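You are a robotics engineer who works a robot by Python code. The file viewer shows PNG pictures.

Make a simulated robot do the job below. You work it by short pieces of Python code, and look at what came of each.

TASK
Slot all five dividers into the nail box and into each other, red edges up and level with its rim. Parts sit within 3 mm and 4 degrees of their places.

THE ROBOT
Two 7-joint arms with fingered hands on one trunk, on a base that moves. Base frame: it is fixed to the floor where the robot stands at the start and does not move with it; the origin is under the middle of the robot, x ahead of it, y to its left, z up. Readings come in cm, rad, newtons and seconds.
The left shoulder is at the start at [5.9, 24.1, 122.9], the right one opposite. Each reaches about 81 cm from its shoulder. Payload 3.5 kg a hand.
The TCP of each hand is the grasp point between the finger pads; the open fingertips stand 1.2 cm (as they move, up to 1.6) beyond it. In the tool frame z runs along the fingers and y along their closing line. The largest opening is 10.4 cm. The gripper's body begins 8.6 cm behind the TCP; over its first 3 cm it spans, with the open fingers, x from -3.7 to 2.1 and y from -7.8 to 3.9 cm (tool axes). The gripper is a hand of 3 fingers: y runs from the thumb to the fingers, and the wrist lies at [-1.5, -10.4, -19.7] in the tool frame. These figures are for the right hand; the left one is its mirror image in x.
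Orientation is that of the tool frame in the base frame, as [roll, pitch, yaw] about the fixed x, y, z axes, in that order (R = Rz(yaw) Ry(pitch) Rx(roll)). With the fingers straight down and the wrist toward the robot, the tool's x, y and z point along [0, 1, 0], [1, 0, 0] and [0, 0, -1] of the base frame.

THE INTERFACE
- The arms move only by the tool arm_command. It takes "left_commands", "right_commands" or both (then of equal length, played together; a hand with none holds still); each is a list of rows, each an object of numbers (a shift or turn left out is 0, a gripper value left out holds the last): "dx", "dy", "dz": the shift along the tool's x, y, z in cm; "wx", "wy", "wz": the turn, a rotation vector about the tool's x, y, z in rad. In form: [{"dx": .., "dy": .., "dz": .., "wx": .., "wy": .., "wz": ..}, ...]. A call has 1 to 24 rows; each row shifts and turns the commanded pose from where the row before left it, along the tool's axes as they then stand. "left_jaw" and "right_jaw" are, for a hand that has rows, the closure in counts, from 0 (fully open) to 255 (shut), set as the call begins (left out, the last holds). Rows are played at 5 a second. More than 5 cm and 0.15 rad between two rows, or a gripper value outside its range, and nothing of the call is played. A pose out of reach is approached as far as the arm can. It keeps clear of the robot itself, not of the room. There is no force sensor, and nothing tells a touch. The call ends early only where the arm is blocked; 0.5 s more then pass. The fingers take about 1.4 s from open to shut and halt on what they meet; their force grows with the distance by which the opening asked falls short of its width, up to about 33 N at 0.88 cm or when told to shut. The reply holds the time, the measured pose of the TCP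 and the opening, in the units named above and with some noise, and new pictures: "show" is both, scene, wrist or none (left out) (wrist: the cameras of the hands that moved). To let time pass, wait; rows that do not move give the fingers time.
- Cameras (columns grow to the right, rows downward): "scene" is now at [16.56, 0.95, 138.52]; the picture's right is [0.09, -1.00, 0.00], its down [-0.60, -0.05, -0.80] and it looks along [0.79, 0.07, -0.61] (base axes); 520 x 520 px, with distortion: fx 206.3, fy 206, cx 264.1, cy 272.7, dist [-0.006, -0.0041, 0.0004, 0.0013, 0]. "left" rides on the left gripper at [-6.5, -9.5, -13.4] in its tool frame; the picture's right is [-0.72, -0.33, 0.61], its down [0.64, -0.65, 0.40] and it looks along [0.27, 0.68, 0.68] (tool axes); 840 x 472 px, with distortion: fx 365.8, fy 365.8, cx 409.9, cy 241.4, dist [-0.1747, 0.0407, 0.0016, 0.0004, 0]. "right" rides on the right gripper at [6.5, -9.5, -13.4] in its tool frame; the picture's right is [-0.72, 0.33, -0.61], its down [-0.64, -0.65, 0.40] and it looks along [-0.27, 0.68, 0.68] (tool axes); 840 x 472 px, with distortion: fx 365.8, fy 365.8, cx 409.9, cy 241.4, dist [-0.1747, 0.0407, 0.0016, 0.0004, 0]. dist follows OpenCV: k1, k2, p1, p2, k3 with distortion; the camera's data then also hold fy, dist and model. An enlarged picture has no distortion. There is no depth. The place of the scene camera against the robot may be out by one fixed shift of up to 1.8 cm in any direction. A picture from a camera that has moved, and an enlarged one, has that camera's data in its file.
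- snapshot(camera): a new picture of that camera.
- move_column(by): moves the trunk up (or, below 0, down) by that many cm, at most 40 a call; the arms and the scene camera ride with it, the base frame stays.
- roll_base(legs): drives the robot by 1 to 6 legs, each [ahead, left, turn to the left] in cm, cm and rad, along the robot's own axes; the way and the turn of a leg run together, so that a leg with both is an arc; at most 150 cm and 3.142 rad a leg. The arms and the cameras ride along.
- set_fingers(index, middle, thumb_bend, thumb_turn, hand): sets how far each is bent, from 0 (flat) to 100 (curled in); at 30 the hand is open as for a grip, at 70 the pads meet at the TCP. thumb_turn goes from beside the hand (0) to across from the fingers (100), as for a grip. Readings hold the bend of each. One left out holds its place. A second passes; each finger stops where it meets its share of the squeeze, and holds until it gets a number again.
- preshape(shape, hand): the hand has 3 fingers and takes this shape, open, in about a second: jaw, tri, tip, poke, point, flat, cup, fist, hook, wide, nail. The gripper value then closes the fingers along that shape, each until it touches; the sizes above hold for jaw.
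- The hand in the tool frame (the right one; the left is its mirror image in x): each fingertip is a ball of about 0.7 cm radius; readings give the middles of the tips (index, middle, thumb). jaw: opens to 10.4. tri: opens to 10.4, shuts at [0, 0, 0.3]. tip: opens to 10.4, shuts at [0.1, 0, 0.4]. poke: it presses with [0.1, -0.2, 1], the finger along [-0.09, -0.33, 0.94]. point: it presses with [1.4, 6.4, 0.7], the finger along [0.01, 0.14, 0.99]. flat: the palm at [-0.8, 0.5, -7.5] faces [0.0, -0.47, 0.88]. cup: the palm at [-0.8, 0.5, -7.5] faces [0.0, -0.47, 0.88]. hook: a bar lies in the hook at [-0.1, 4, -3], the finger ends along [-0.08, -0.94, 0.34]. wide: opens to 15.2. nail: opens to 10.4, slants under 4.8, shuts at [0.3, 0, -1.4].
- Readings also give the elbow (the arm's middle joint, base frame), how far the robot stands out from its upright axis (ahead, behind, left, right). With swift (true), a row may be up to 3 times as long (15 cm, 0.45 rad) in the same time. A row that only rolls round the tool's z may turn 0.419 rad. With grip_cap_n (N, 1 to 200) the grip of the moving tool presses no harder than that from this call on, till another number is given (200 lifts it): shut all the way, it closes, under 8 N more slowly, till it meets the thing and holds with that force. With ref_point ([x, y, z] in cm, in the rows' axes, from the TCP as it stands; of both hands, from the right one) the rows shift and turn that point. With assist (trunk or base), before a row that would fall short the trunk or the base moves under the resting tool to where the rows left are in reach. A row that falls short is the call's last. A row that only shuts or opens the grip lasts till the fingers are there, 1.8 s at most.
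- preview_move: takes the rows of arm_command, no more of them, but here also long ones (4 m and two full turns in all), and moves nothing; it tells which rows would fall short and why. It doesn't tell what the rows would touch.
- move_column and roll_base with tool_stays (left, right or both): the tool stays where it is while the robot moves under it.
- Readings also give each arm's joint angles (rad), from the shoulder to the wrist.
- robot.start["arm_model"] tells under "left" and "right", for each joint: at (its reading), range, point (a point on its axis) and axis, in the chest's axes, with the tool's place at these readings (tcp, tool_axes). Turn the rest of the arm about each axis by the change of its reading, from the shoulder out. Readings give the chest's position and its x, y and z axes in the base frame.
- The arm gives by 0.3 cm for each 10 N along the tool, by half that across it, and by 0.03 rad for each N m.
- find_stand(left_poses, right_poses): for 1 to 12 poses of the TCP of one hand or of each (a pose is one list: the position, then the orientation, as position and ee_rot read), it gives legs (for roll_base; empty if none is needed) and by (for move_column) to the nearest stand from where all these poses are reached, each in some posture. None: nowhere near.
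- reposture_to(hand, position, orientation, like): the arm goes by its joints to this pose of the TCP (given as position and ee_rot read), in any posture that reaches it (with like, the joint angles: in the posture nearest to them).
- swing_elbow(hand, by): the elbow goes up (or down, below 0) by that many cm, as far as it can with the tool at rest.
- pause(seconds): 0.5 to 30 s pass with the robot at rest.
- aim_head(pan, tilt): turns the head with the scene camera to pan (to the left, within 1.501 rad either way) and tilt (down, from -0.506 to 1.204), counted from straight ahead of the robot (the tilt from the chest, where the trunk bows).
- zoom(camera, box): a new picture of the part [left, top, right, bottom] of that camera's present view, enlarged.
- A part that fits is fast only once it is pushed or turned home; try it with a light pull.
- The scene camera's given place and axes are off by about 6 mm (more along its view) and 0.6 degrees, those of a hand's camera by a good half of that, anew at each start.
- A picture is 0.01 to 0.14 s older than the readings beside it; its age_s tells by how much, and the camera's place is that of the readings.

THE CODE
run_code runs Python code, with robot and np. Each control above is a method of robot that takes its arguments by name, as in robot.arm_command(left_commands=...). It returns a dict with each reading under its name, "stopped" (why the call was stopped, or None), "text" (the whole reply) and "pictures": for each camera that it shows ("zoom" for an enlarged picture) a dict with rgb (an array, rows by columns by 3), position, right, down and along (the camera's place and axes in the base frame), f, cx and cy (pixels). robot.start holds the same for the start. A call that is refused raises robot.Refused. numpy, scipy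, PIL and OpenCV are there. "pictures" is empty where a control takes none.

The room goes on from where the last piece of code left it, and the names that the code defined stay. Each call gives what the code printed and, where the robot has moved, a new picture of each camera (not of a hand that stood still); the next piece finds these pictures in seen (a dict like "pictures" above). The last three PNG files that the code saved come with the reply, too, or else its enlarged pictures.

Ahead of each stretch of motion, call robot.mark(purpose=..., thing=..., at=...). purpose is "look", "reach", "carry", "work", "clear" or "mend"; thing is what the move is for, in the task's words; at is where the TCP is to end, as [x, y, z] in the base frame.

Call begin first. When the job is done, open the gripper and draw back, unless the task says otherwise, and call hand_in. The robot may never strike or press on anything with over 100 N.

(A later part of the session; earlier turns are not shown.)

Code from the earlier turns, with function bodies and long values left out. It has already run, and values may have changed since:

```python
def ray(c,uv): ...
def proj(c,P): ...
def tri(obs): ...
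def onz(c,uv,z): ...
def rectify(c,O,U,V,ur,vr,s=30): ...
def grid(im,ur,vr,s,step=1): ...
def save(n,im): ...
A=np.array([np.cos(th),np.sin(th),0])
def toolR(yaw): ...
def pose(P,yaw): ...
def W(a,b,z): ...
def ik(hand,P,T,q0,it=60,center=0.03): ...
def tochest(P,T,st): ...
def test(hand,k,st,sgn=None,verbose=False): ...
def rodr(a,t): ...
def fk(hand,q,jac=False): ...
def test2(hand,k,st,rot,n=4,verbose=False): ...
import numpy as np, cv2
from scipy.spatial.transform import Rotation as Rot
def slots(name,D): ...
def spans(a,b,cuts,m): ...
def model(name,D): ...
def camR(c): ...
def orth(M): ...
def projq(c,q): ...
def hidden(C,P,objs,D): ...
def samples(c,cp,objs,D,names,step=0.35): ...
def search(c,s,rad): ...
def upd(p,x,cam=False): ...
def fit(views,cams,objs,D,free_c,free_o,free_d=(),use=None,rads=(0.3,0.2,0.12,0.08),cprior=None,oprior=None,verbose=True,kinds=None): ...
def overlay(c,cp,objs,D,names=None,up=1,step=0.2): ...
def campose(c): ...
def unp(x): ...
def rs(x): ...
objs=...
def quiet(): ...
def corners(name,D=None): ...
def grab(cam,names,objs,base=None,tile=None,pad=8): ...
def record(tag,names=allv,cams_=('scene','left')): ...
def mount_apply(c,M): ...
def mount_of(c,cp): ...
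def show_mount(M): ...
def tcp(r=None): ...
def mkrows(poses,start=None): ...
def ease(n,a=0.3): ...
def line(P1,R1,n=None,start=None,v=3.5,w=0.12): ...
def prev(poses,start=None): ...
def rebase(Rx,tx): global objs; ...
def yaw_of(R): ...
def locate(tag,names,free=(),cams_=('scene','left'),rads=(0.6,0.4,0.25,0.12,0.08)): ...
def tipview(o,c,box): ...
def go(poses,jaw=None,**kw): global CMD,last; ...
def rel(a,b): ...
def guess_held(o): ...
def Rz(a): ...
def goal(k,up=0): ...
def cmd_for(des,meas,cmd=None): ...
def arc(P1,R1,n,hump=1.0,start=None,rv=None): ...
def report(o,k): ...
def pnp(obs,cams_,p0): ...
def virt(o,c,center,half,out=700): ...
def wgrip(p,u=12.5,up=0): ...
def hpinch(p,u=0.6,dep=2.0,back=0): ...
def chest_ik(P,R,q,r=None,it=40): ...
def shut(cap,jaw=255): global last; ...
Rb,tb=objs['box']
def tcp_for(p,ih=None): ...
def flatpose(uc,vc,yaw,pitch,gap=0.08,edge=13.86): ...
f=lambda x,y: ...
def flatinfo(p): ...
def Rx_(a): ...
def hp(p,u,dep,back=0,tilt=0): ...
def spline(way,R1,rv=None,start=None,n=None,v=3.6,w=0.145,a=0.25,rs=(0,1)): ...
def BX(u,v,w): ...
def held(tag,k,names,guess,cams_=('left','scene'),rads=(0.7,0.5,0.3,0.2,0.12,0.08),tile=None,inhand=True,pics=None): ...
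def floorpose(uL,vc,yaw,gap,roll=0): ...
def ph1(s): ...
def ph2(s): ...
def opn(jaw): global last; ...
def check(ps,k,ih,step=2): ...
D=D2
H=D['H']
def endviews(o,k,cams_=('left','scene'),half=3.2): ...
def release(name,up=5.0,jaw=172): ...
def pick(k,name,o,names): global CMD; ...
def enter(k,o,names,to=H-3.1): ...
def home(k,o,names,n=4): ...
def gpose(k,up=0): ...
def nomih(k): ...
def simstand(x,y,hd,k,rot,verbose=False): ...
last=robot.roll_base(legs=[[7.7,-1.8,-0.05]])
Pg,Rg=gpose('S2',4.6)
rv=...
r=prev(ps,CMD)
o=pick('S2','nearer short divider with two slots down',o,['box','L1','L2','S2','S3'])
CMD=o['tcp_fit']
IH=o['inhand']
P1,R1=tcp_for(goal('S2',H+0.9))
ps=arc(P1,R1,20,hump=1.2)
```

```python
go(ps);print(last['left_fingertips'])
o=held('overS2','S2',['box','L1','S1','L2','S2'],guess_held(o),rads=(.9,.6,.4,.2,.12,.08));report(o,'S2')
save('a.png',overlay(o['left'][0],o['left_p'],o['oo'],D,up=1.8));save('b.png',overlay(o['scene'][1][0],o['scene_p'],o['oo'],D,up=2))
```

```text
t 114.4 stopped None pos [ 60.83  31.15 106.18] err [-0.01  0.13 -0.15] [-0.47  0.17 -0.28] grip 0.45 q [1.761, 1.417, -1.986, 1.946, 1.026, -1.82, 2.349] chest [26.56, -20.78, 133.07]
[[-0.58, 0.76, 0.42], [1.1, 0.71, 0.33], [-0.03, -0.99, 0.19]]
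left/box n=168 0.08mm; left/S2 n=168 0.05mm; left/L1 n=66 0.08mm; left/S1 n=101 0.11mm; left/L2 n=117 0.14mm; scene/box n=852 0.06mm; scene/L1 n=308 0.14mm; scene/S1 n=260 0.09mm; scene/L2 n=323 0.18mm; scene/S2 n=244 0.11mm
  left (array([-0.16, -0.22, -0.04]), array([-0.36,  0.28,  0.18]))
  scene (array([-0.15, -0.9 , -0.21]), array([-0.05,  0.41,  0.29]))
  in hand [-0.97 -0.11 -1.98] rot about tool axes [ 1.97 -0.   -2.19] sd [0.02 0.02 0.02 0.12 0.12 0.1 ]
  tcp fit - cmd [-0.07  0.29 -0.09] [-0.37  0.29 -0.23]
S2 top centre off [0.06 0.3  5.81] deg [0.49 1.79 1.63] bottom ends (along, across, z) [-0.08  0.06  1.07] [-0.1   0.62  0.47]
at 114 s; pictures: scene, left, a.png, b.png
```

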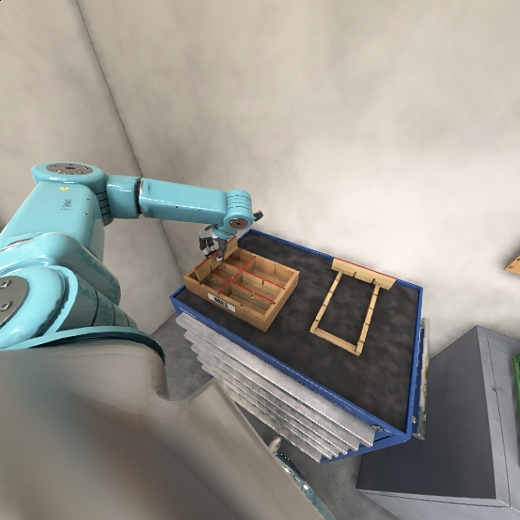

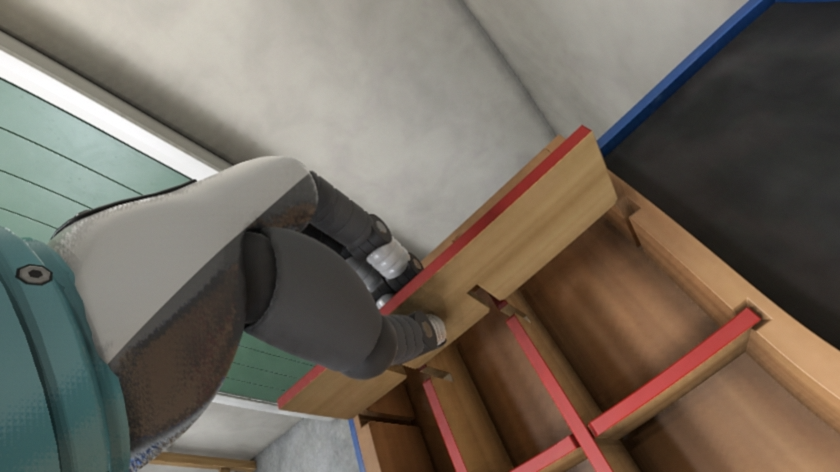

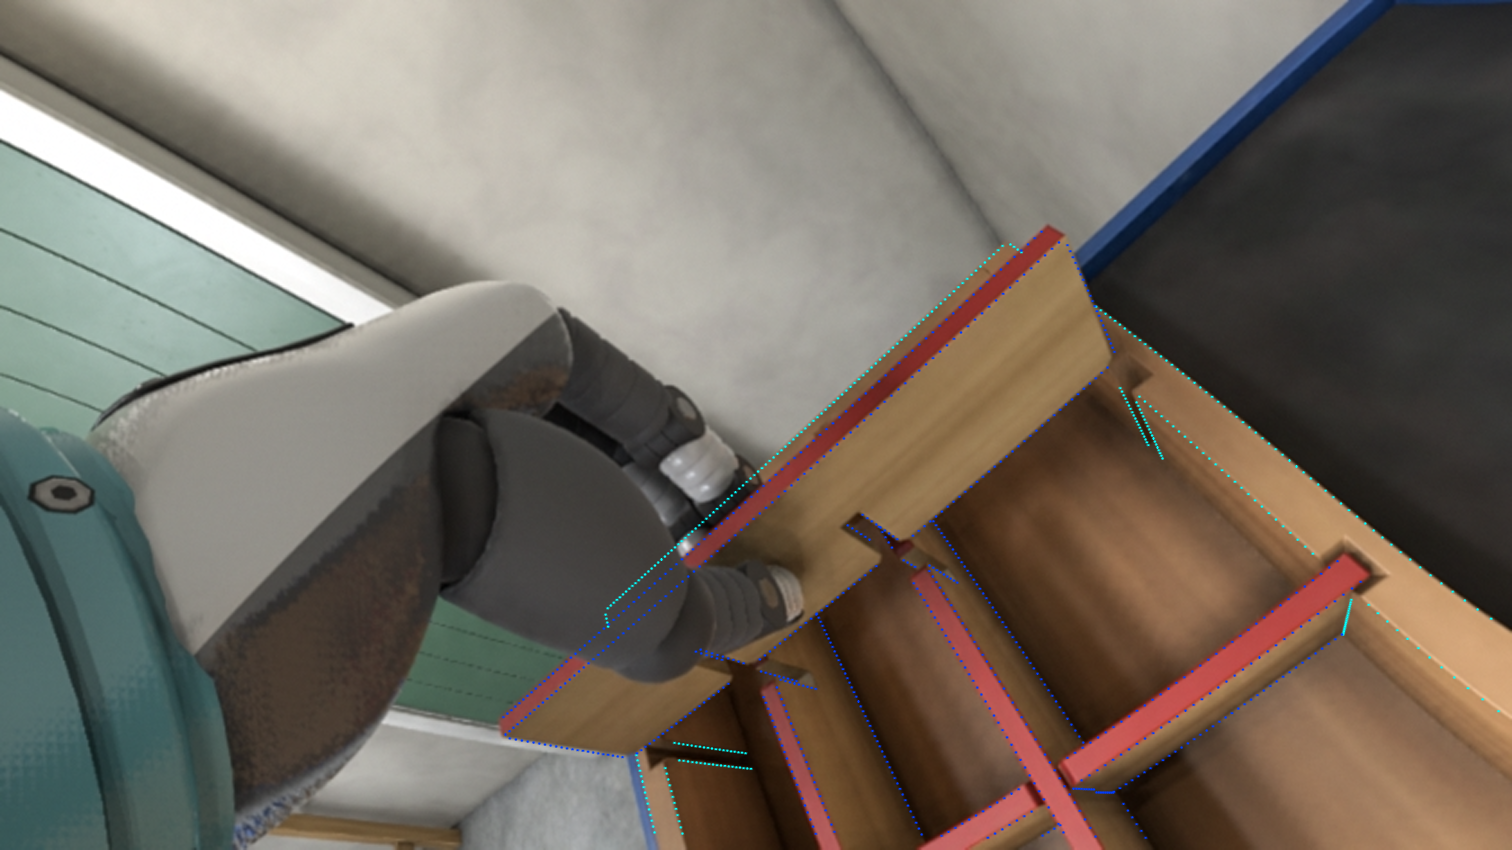

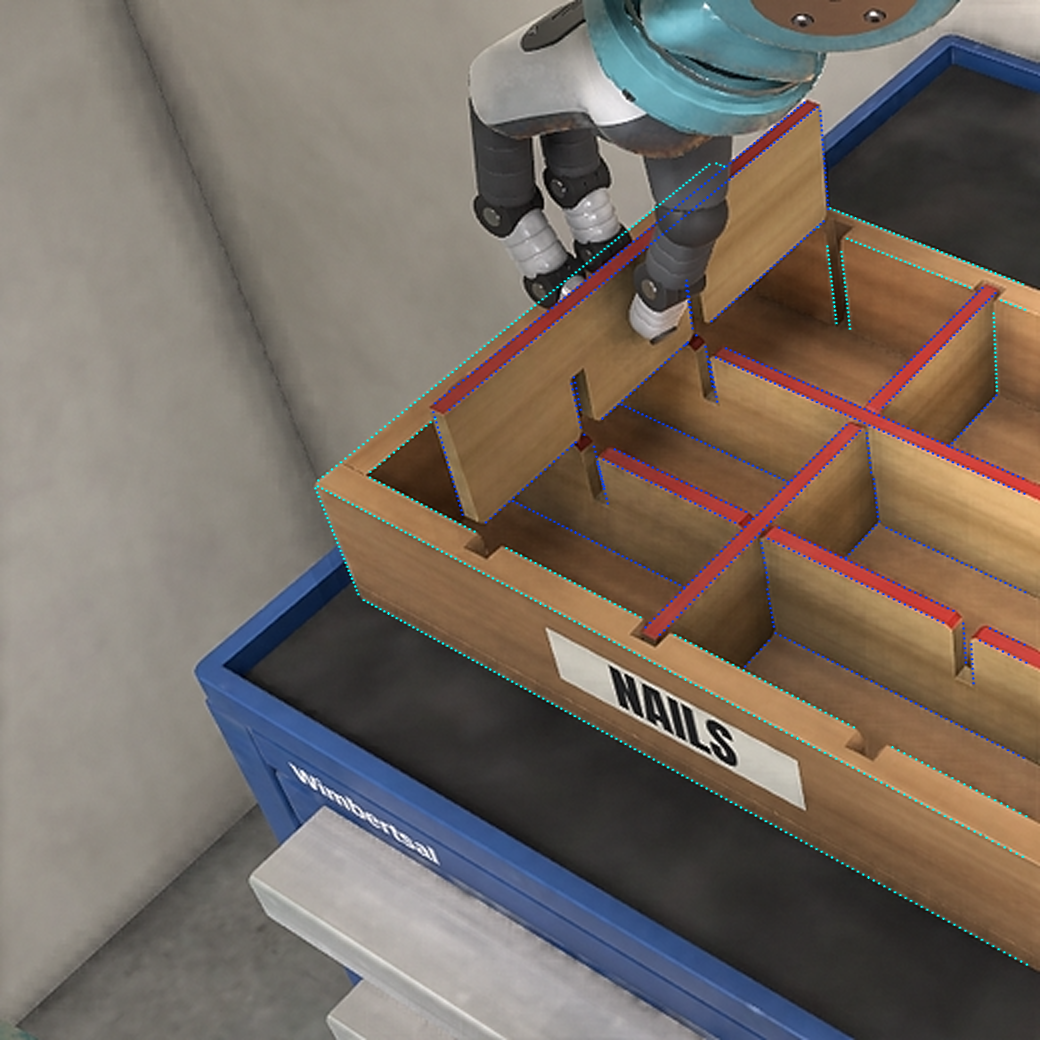

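```python
def square(k,o,names):
    P1,R1=cmd_for(goal(k,H+0.4),o['obj']);go(line(P1,R1,n=3,start=CMD))
    o=held('sq'+k,k,names,guess_held(o),rads=(.5,.3,.2,.12,.08));report(o,k);return o
def worst(o,k):
    g=goal(k);Lk=D['LL'] if k[0]=='L' else D['LS']
    return max(np.abs((g[0].T@(o['obj'][0]@np.array([s*Lk,0,-H])+o['obj'][1]-g[1])-[s*Lk,0,0])[:2]).max() for s in(-1,1))
nm=['box','L1','S1','L2','S2']
o=square('S2',o,nm)
if worst(o,'S2')<0.2: o=enter('S2',o,nm)
save('a.png',overlay(o['left'][0],o['left_p'],o['oo'],D,up=1.8));save('b.png',overlay(o['scene'][1][0],o['scene_p'],o['oo'],D,up=2))
```

```text
t 115.4 stopped None pos [ 61.03  30.84 105.71] err [ 0.13  0.1  -0.22] [-0.23 -0.16 -0.15] grip 0.41 q [1.749, 1.435, -1.988, 1.981, 0.988, -1.789, 2.368] chest [26.56, -20.78, 133.07]
left/box n=200 0.06mm; left/L2 n=119 0.13mm; left/S2 n=167 0.06mm; left/L1 n=63 0.10mm; left/S1 n=103 0.10mm; scene/box n=866 0.06mm; scene/L1 n=310 0.14mm; scene/S1 n=260 0.09mm; scene/L2 n=317 0.19mm; scene/S2 n=249 0.11mm
  left (array([-0.19, -0.18, -0.02]), array([-0.23,  0.17,  0.16]))
  scene (array([-0.14, -0.89, -0.2 ]), array([-0.06,  0.41,  0.29]))
  in hand [-0.98 -0.08 -1.92] rot about tool axes [ 2.54  1.68 -2.35] sd [0.02 0.02 0.02 0.12 0.13 0.1 ]
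  tcp fit - cmd [ 0.04  0.31 -0.1 ] [-0.13  0.   -0.07]
S2 top centre off [0.09 0.02 5.38] deg [-0.38  1.35  0.37] bottom ends (along, across, z) [-0.02 -0.07  0.57] [-0.03  0.05  0.11]
t 117.3 stopped None pos [ 60.88  30.71 102.31] err [ 0.03 -0.01 -0.16] [-0.43  0.17 -0.24] grip 0.39 q [1.665, 1.414, -2.019, 1.969, 0.935, -1.698, 2.443] chest [26.58, -20.76, 133.07]
[[-0.5, 0.74, 0.41], [1.1, 0.71, 0.33], [-0.03, -1.01, 0.24]]
left/box n=212 0.06mm; left/L2 n=139 0.13mm; left/S2 n=164 0.06mm; left/L1 n=47 0.08mm; left/S1 n=115 0.10mm; scene/box n=828 0.05mm; scene/L1 n=304 0.14mm; scene/S1 n=256 0.07mm; scene/L2 n=277 0.15mm; scene/S2 n=130 0.12mm
  left (array([-0.12, -0.23,  0.03]), array([-0.22,  0.24,  0.1 ]))
  scene (array([-0.15, -0.92, -0.23]), array([-0.03,  0.41,  0.3 ]))
  in hand [-0.97 -0.1  -1.99] rot about tool axes [ 1.92  0.11 -2.62] sd [0.02 0.02 0.02 0.15 0.18 0.15]
  tcp fit - cmd [-0.08  0.24 -0.07] [-0.42  0.19 -0.21]
S2 top centre off [-0.14 -0.05  2.05] deg [ 0.33 -1.34  0.1 ] bottom ends (along, across, z) [-0.02 -0.04 -3.22] [-0.03 -0.01 -2.77]
at 117 s; pictures: scene, left, a.png, b.png
```

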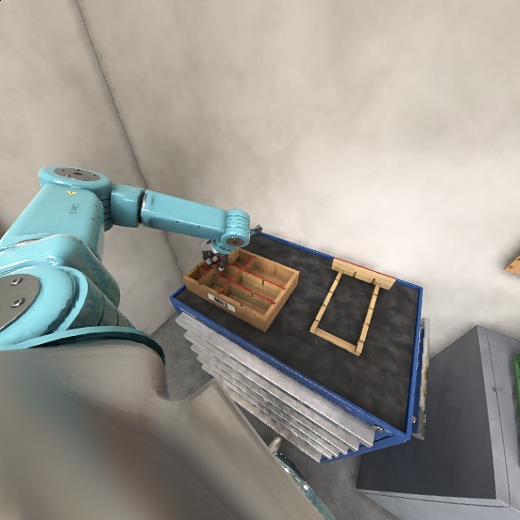

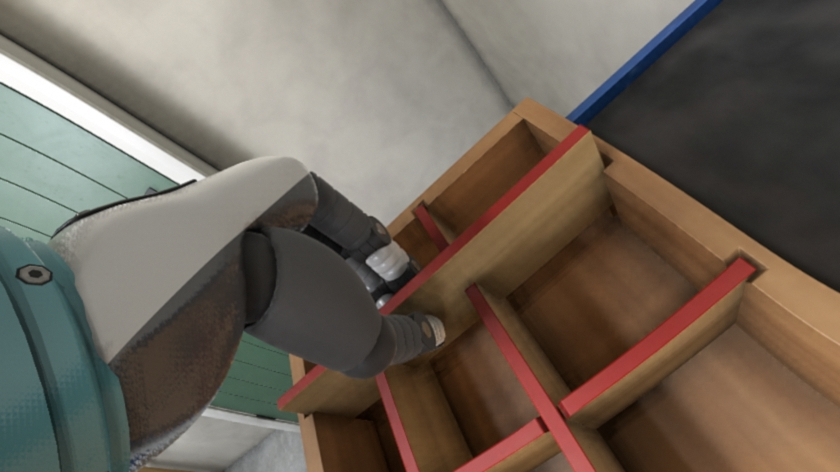

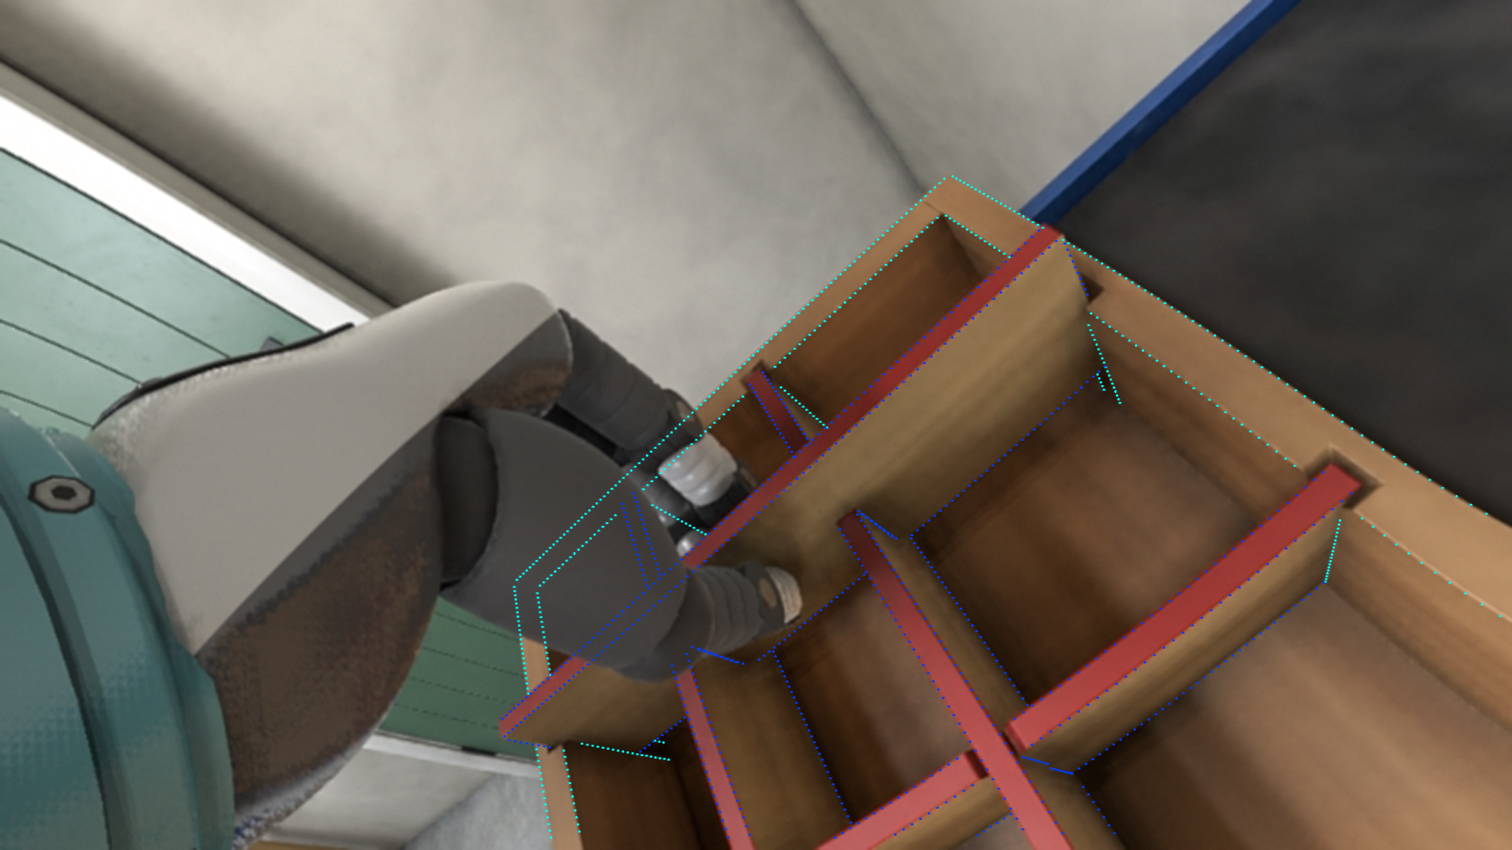

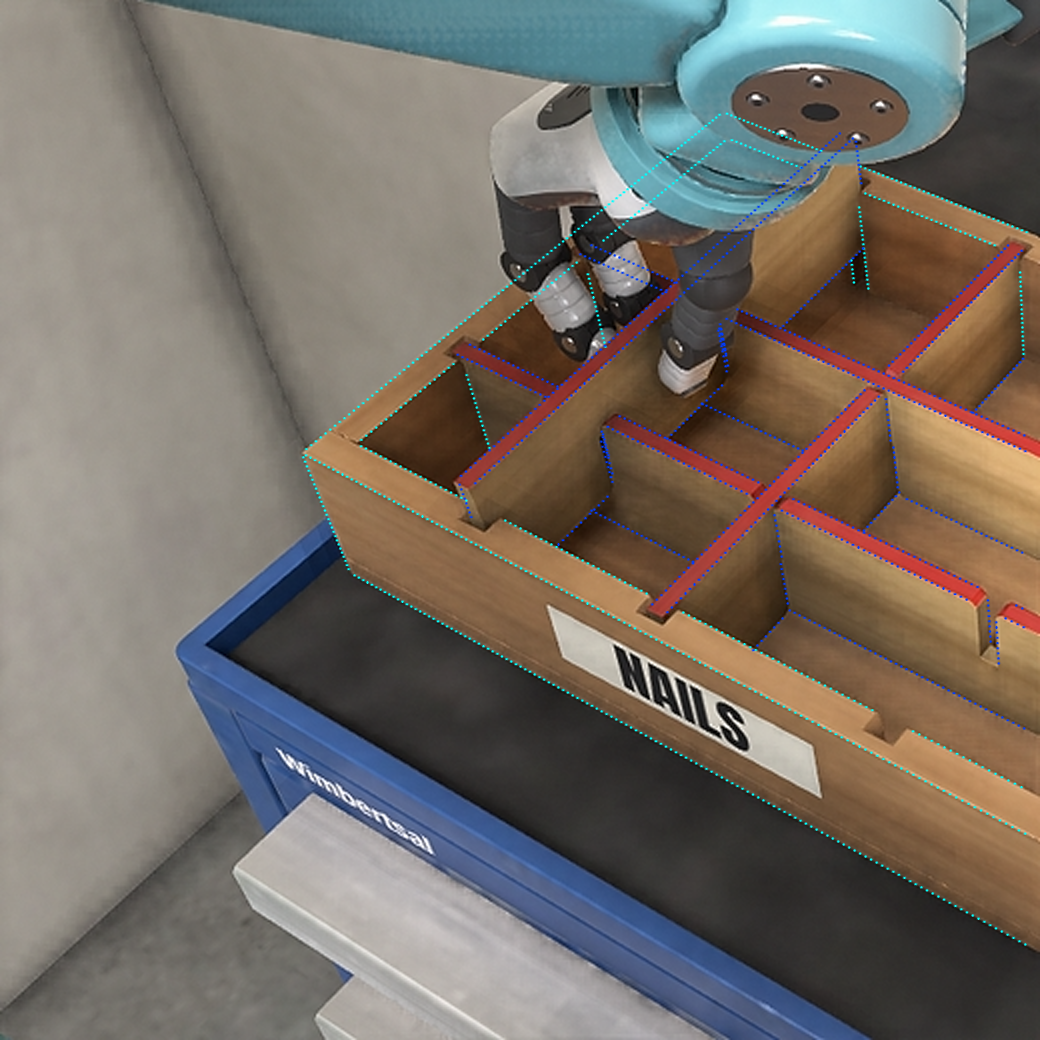

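```python
o=home('S2',o,nm)
save('a.png',endviews(o,'S2'));save('b.png',overlay(o['scene'][1][0],o['scene_p'],o['oo'],D,up=2))
```

```text
t 118.3 stopped None pos [ 60.97  30.78 100.29] err [ 0.03 -0.01 -0.07] [-0.08  0.05 -0.19] grip 0.39 q [1.7, 1.367, -2.126, 1.918, 0.951, -1.639, 2.468] chest [26.37, -20.81, 132.89]
[[-0.44, 0.82, 0.36], [1.1, 0.71, 0.33], [0.07, -0.87, 0.22]]
left/box n=219 0.06mm; left/L2 n=138 0.13mm; left/S2 n=153 0.05mm; left/L1 n=37 0.07mm; left/S1 n=115 0.12mm; scene/box n=759 0.06mm; scene/L1 n=299 0.14mm; scene/S1 n=255 0.06mm; scene/L2 n=249 0.14mm; scene/S2 n=103 0.22mm
  left (array([-0.11, -0.21, -0.04]), array([-0.29,  0.27,  0.12]))
  scene (array([-0.14, -0.93, -0.23]), array([-0.02,  0.42,  0.3 ]))
  in hand [-0.86 -0.21 -2.23] rot about tool axes [ 1.33  0.11 -2.33] sd [0.03 0.05 0.05 0.24 0.33 0.3 ]
  tcp fit - cmd [-0.05  0.18 -0.01] [-0.04  0.06 -0.09]
S2 top centre off [-0.11 -0.19  0.21] deg [ 0.94 -0.22 -0.17] bottom ends (along, across, z) [-0.09 -0.08 -4.87] [-0.09 -0.13 -4.8 ]
at 118 s; pictures: scene, left, a.png, b.png
```

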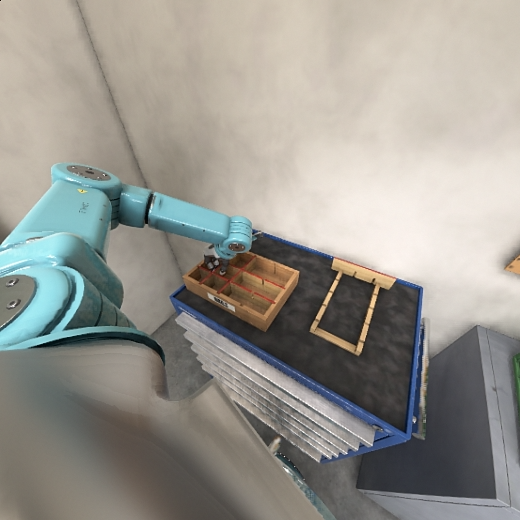

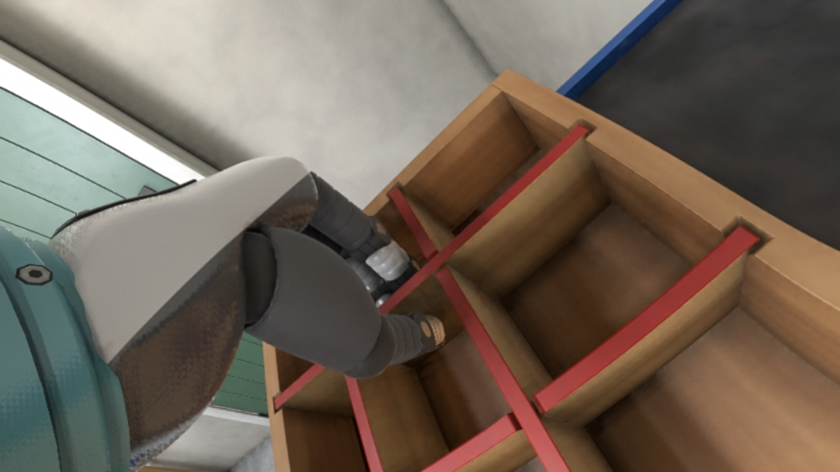

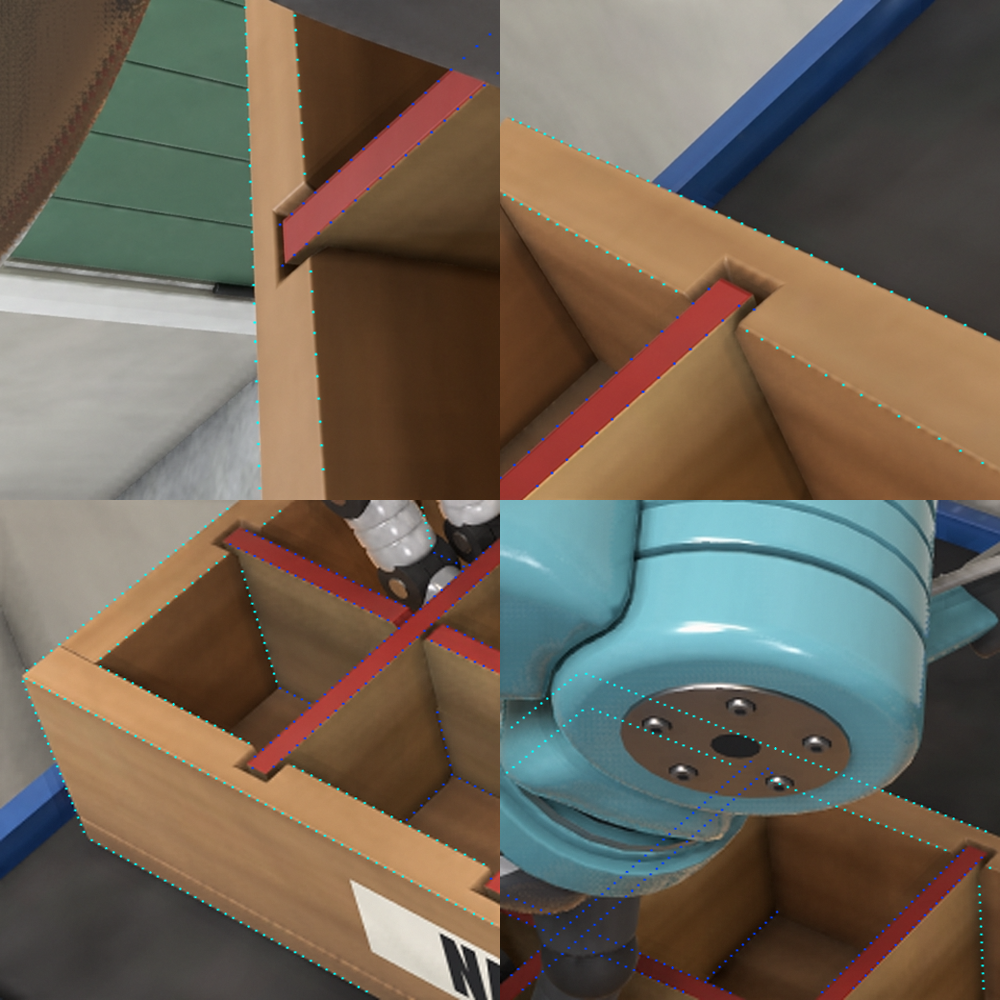

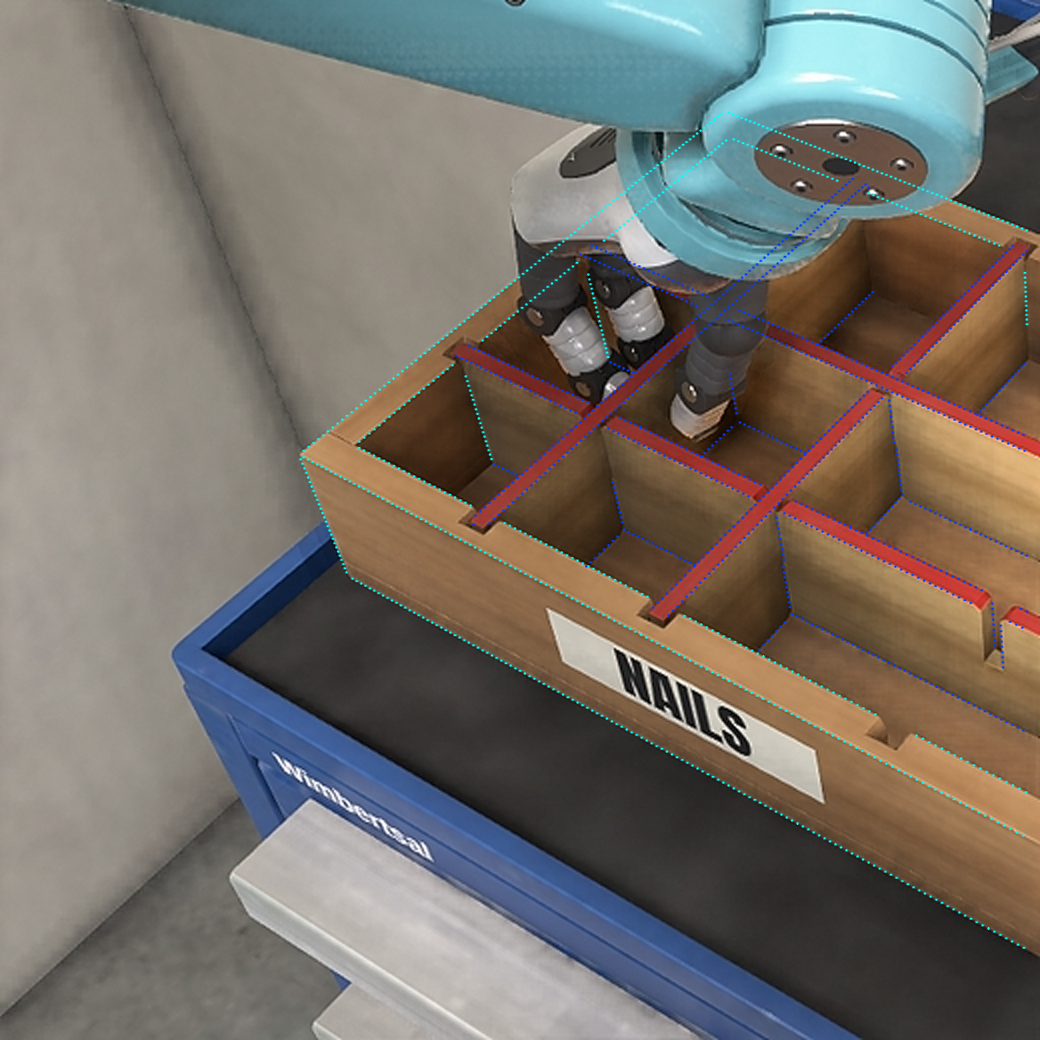

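```python
objs['S2']=goal('S2');CMD=o['tcp_fit']
release('nearer short divider with two slots down',up=5.5,jaw=195)
o=held('relS2','S2',nm,objs['S2'],rads=(.3,.2,.12,.08),inhand=False);report(o,'S2');CMD=o['tcp_fit']
robot.mark(purpose='reach',thing='last short divider',at=[float(x) for x in gpose('S3')[0]])
Pg,Rg=gpose('S3',4.6)
ps=arc(Pg,Rg,20,hump=1.8);r=prev(ps+[gpose('S3'),gpose('S3',6.6)],CMD);assert 'every row' in r['text']
go(ps,jaw=172)
o=held('preS3','S3',['box','L1','L2','S1','S2','S3'],objs['S3'],rads=(.5,.3,.2,.12,.08),inhand=False)
print(rel(o['obj'],objs['S3']),rel(o['obj'],objs['box']))
save('a.png',overlay(o['left'][0],o['left_p'],o['oo'],D,up=1.8))
```

```text
t 120.8 stopped None pos [ 61.01  30.72 105.51] err [ 0.13 -0.25 -0.34] [-0.09 -0.07  0.02] grip 2.39 q [1.789, 1.433, -2.033, 1.986, 0.99, -1.782, 2.37] chest [26.39, -20.79, 132.88]
left/box n=225 0.06mm; left/L2 n=150 0.08mm; left/S2 n=133 0.06mm; left/L1 n=60 0.08mm; left/S1 n=117 0.12mm; scene/box n=880 0.06mm; scene/L1 n=302 0.15mm; scene/S1 n=254 0.07mm; scene/L2 n=287 0.15mm; scene/S2 n=185 0.08mm
  left (array([-0.06, -0.24, -0.1 ]), array([-0.32,  0.35,  0.14]))
  scene (array([-0.13, -0.94, -0.24]), array([-0.02,  0.43,  0.3 ]))
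  in hand [-0.86 -0.26  3.2 ] rot about tool axes [ 1.87  0.21 -2.48] sd [0.03 0.03 0.04 0.16 0.33 0.22]
  tcp fit - cmd [ 0.05 -0.02 -0.2 ] [-0.04  0.04  0.02]
S2 top centre off [-0.03 -0.06  0.08] deg [ 0.38 -0.06  0.  ] bottom ends (along, across, z) [-0.02 -0.02 -4.97] [-0.02 -0.02 -4.95]
every row is in reach
left fingertips at the last pose, as now bent (base frame): [[95.7, -5.2, 106.5], [95.3, -3.6, 106.5], [91.9, -5.4, 106.6]]
t 125.1 stopped None pos [ 93.77  -5.09 104.85] err [ 0.02 -0.2   0.01] [-0.31  0.08 -0.1 ] grip 3.35 q [1.566, 0.284, -1.827, 0.859, 1.136, -0.944, 1.08] chest [26.33, -20.69, 133.38]
left/S3 n=141 0.05mm; scene/box n=460 0.06mm; scene/L1 n=148 0.15mm; scene/L2 n=147 0.16mm; scene/S1 n=130 0.10mm; scene/S2 n=11 0.16mm; scene/S3 n=177 0.15mm
  left (array([-0.04, -0.16, -0.09]), array([-0.28,  0.13, -0.01]))
  scene (array([-0.17, -0.93, -0.22]), array([-0.02,  0.4 ,  0.29]))
  in hand [ 1.86 -0.46  2.83] rot about tool axes [-0.49 -0.31  0.51] sd [0.12 0.04 0.1  0.28 0.25 0.34]
  tcp fit - cmd [ 0.16 -0.16  0.14] [-0.15  0.15 -0.22]
(array([-0.02, -0.06,  0.01]), array([-0.73, -0.61, -0.72])) (array([32.  , 23.2 , -0.22]), array([ 0.23, -0.45, -0.56]))
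at 125 s; pictures: scene, left, a.png
```

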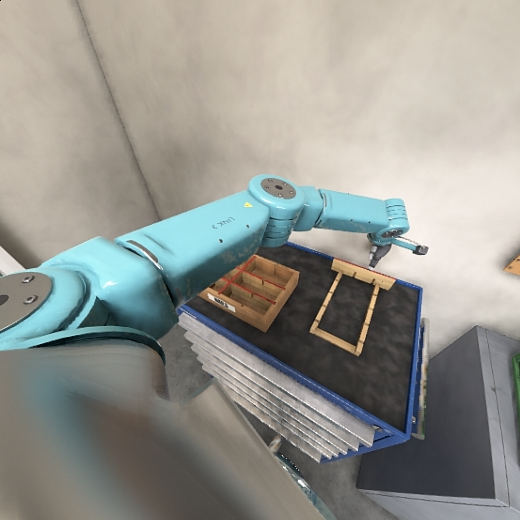

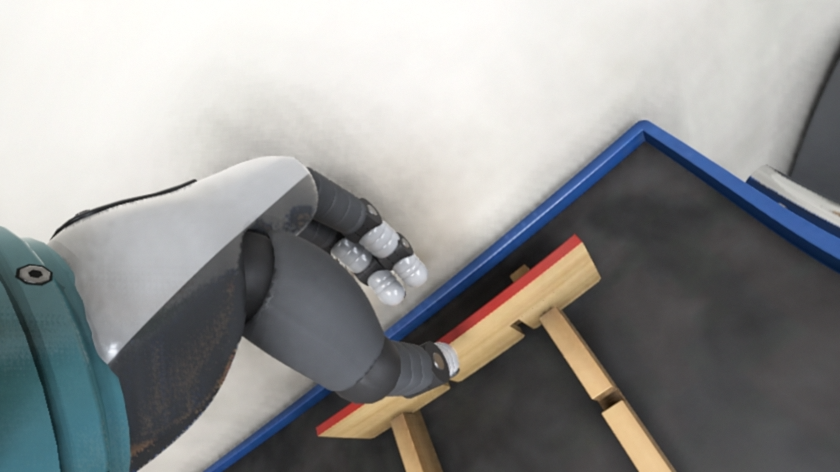

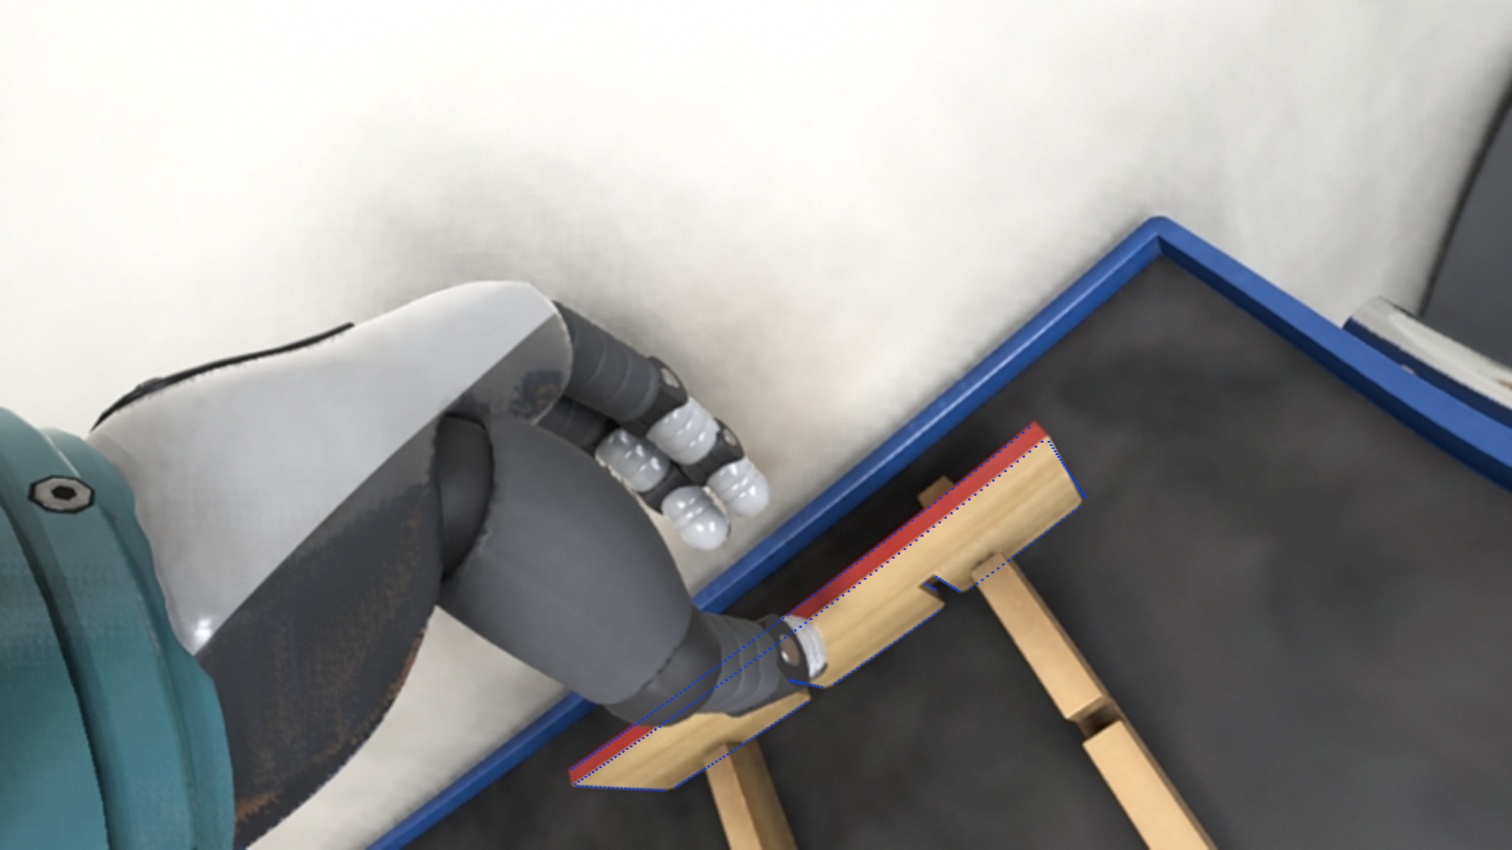

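```python
o=pick('S3','last short divider',o,['box','L1','L2','S1','S2','S3'])
CMD=o['tcp_fit'];IH=o['inhand']
P1,R1=tcp_for(goal('S3',H+0.9))
ps=arc(P1,R1,18,hump=1.2);check(ps,'S3',IH,3);prev(ps+[tcp_for(goal('S3',-.1))],CMD)
print('max A of plate',max((((corners('S3')@IH[0].T+IH[1])@R.T+P)@A).max() for P,R in ps))
save('a.png',overlay(o['left'][0],o['left_p'],o['oo'],D,up=1.8))
```

```text
t 126.4 stopped None pos [ 93.52  -4.98 100.12] err [-0.12 -0.07 -0.15] [-0.27 -0.09  0.05] grip 3.35 q [1.492, 0.253, -1.883, 0.796, 1.126, -0.846, 1.107] chest [26.48, -20.72, 133.14]
t 128.1 grip 0.21 [[-0.61, 0.47, 0.42], [1.09, 0.62, 0.4], [0.06, -1.21, 0.31]] [70.0, 70.0, 67.0, 100.0]
left/S3 n=174 0.04mm
  left (array([ 0.03, -0.09, -0.02]), array([-0.21,  0.07,  0.09]))
  in hand [ 1.64 -0.55 -1.85] rot about tool axes [-3.76  0.07  0.01] sd [0.31 0.31 0.31 0.4  0.39 0.38]
  tcp fit - cmd [ 0.1  -0.16 -0.15] [-0.31 -0.08  0.  ]
 moved (array([ 0.19, -0.23, -0.19]), array([ 3.47,  0.17, -0.01]))
t 130.0 stopped None pos [ 93.46  -4.98 106.94] err [-0.18 -0.07  0.07] [-0.27 -0.09  0.05] grip 0.11 q [1.609, 0.316, -1.826, 0.925, 1.148, -0.976, 1.082] chest [26.49, -20.72, 133.14]
[[-0.61, 0.47, 0.42], [1.09, 0.62, 0.4], [0.06, -1.21, 0.31]]
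left/S3 n=172 0.04mm; scene/box n=495 0.06mm; scene/L1 n=162 0.13mm; scene/L2 n=166 0.18mm; scene/S1 n=130 0.09mm; scene/S2 n=28 0.08mm; scene/S3 n=176 0.10mm
  left (array([ 0.1 , -0.11,  0.03]), array([-0.39,  0.31,  0.02]))
  scene (array([-0.16, -0.93, -0.23]), array([-0.01,  0.4 ,  0.29]))
  in hand [ 1.73 -0.39 -1.77] rot about tool axes [-0.13 -2.08  1.69] sd [0.12 0.04 0.09 0.22 0.26 0.31]
  tcp fit - cmd [ 0.03 -0.07  0.17] [-0.17 -0.14  0.06]
[33.55 23.28  4.74] hand low [30.82 27.74  9.73] plate low 1.07 [ 1.33  0.31 -1.17  0.95  0.69 -1.21  0.88] 0.0 0.71
[30.66 20.52  5.18] hand low [33.84 24.38 10.2 ] plate low 1.56 [ 1.24  0.5  -1.09  1.25  0.73 -1.24  0.75] 0.0 0.77
[24.77 14.89  5.57] hand low [29.1  17.41 10.58] plate low 2.05 [ 1.12  0.81 -1.01  1.6   0.97 -1.15  0.42] 0.0 0.86
[18.53  8.92  5.52] hand low [23.5   9.69 10.5 ] plate low 2.12 [ 0.94  1.08 -0.86  1.78  1.32 -1.06 -0.08] 0.0 0.73
[12.29  2.95  5.  ] hand low [17.24  1.87  9.94] plate low 1.71 [ 0.62  1.28 -0.58  1.84  1.69 -1.09 -0.66] 0.0 0.67
[ 8.25 -0.91  4.36] hand low [12.83 -3.15  9.27] plate low 1.13 [ 0.22  1.32 -0.19  1.84  1.84 -1.22 -1.02] 0.0 0.67
[ 7.48 -1.65  4.12] hand low [11.96 -4.1   9.02] plate low 0.9 [ 0.12  1.27 -0.05  1.84  1.82 -1.31 -1.06] 0.0 0.67
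every row is in reach
left fingertips at the last pose, as now bent (base frame): [[62.9, 14.8, 99.8], [64.5, 15.1, 99.9], [63.0, 16.6, 99.9]]
max A of plate 90.7386647377096
at 130 s; pictures: scene, left, a.png
```

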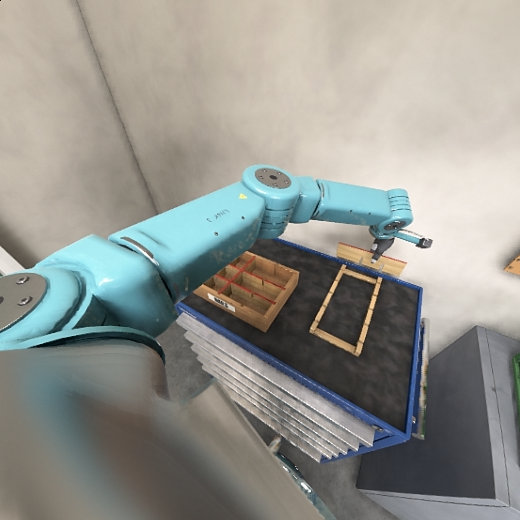

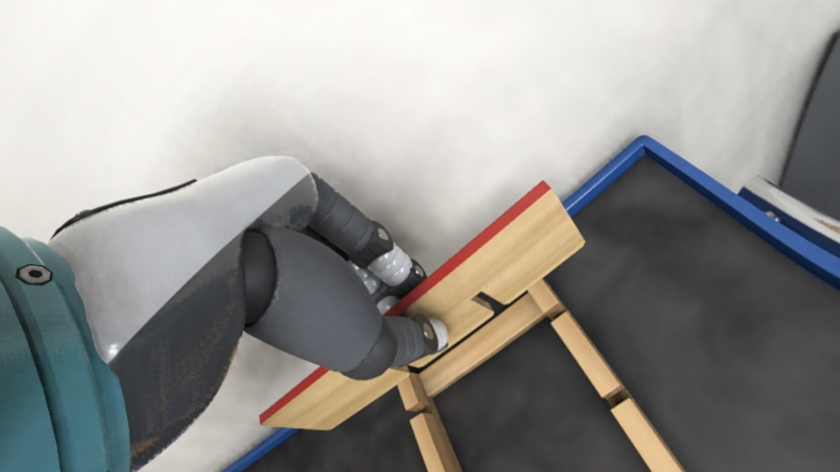

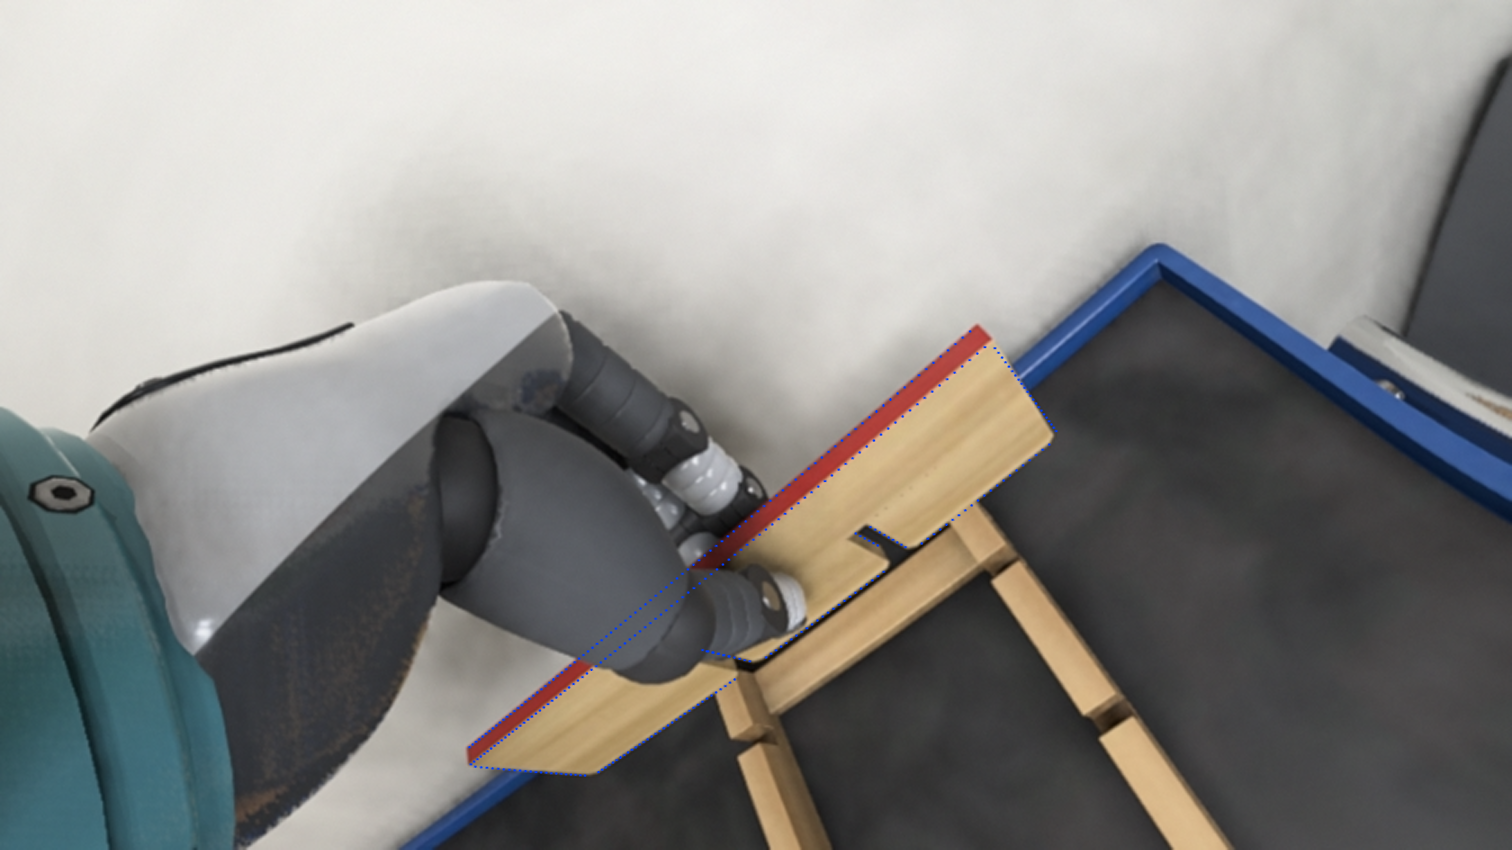

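```python
go(ps);print(last['left_fingertips'])
nm=['box','L1','S1','L2','S2','S3']
o=held('overS3','S3',nm,guess_held(o),rads=(.9,.6,.4,.2,.12,.08));report(o,'S3')
save('a.png',overlay(o['left'][0],o['left_p'],o['oo'],D,up=1.8));save('b.png',overlay(o['scene'][1][-1],o['scene_p'],o['oo'],D,up=2))
```

```text
t 134.1 stopped None pos [ 63.3   15.34 106.24] err [-0.25 -0.   -0.23] [0.06 0.12 0.09] grip 0.14 q [1.592, 1.52, -1.777, 1.843, 2.1, -0.998, -1.199] chest [26.48, -20.72, 133.16]
[[-0.61, 0.47, 0.42], [1.07, 0.6, 0.22], [0.06, -1.21, 0.31]]
left/box n=180 0.05mm; left/L1 n=104 0.06mm; left/S3 n=156 0.09mm; left/L2 n=67 0.09mm; left/S1 n=41 0.33mm; scene/box n=807 0.05mm; scene/L1 n=259 0.13mm; scene/S1 n=185 0.15mm; scene/L2 n=244 0.17mm; scene/S2 n=213 0.13mm; scene/S3 n=195 0.11mm
  left (array([ 0.03, -0.06, -0.19]), array([-0.2 ,  0.  , -0.02]))
  scene (array([-0.15, -1.01, -0.26]), array([0.04, 0.41, 0.3 ]))
  in hand [ 1.77 -0.32 -1.68] rot about tool axes [ 0.59 -1.98  1.66] sd [0.01 0.01 0.01 0.11 0.09 0.05]
  tcp fit - cmd [-0.42 -0.02 -0.04] [0.17 0.15 0.08]
S3 top centre off [0.36 0.01 5.81] deg [-0.92 -0.02  0.12] bottom ends (along, across, z) [ 0.37 -0.09  0.76] [ 0.37 -0.05  0.77]
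at 134 s; pictures: scene, left, a.png, b.png
```

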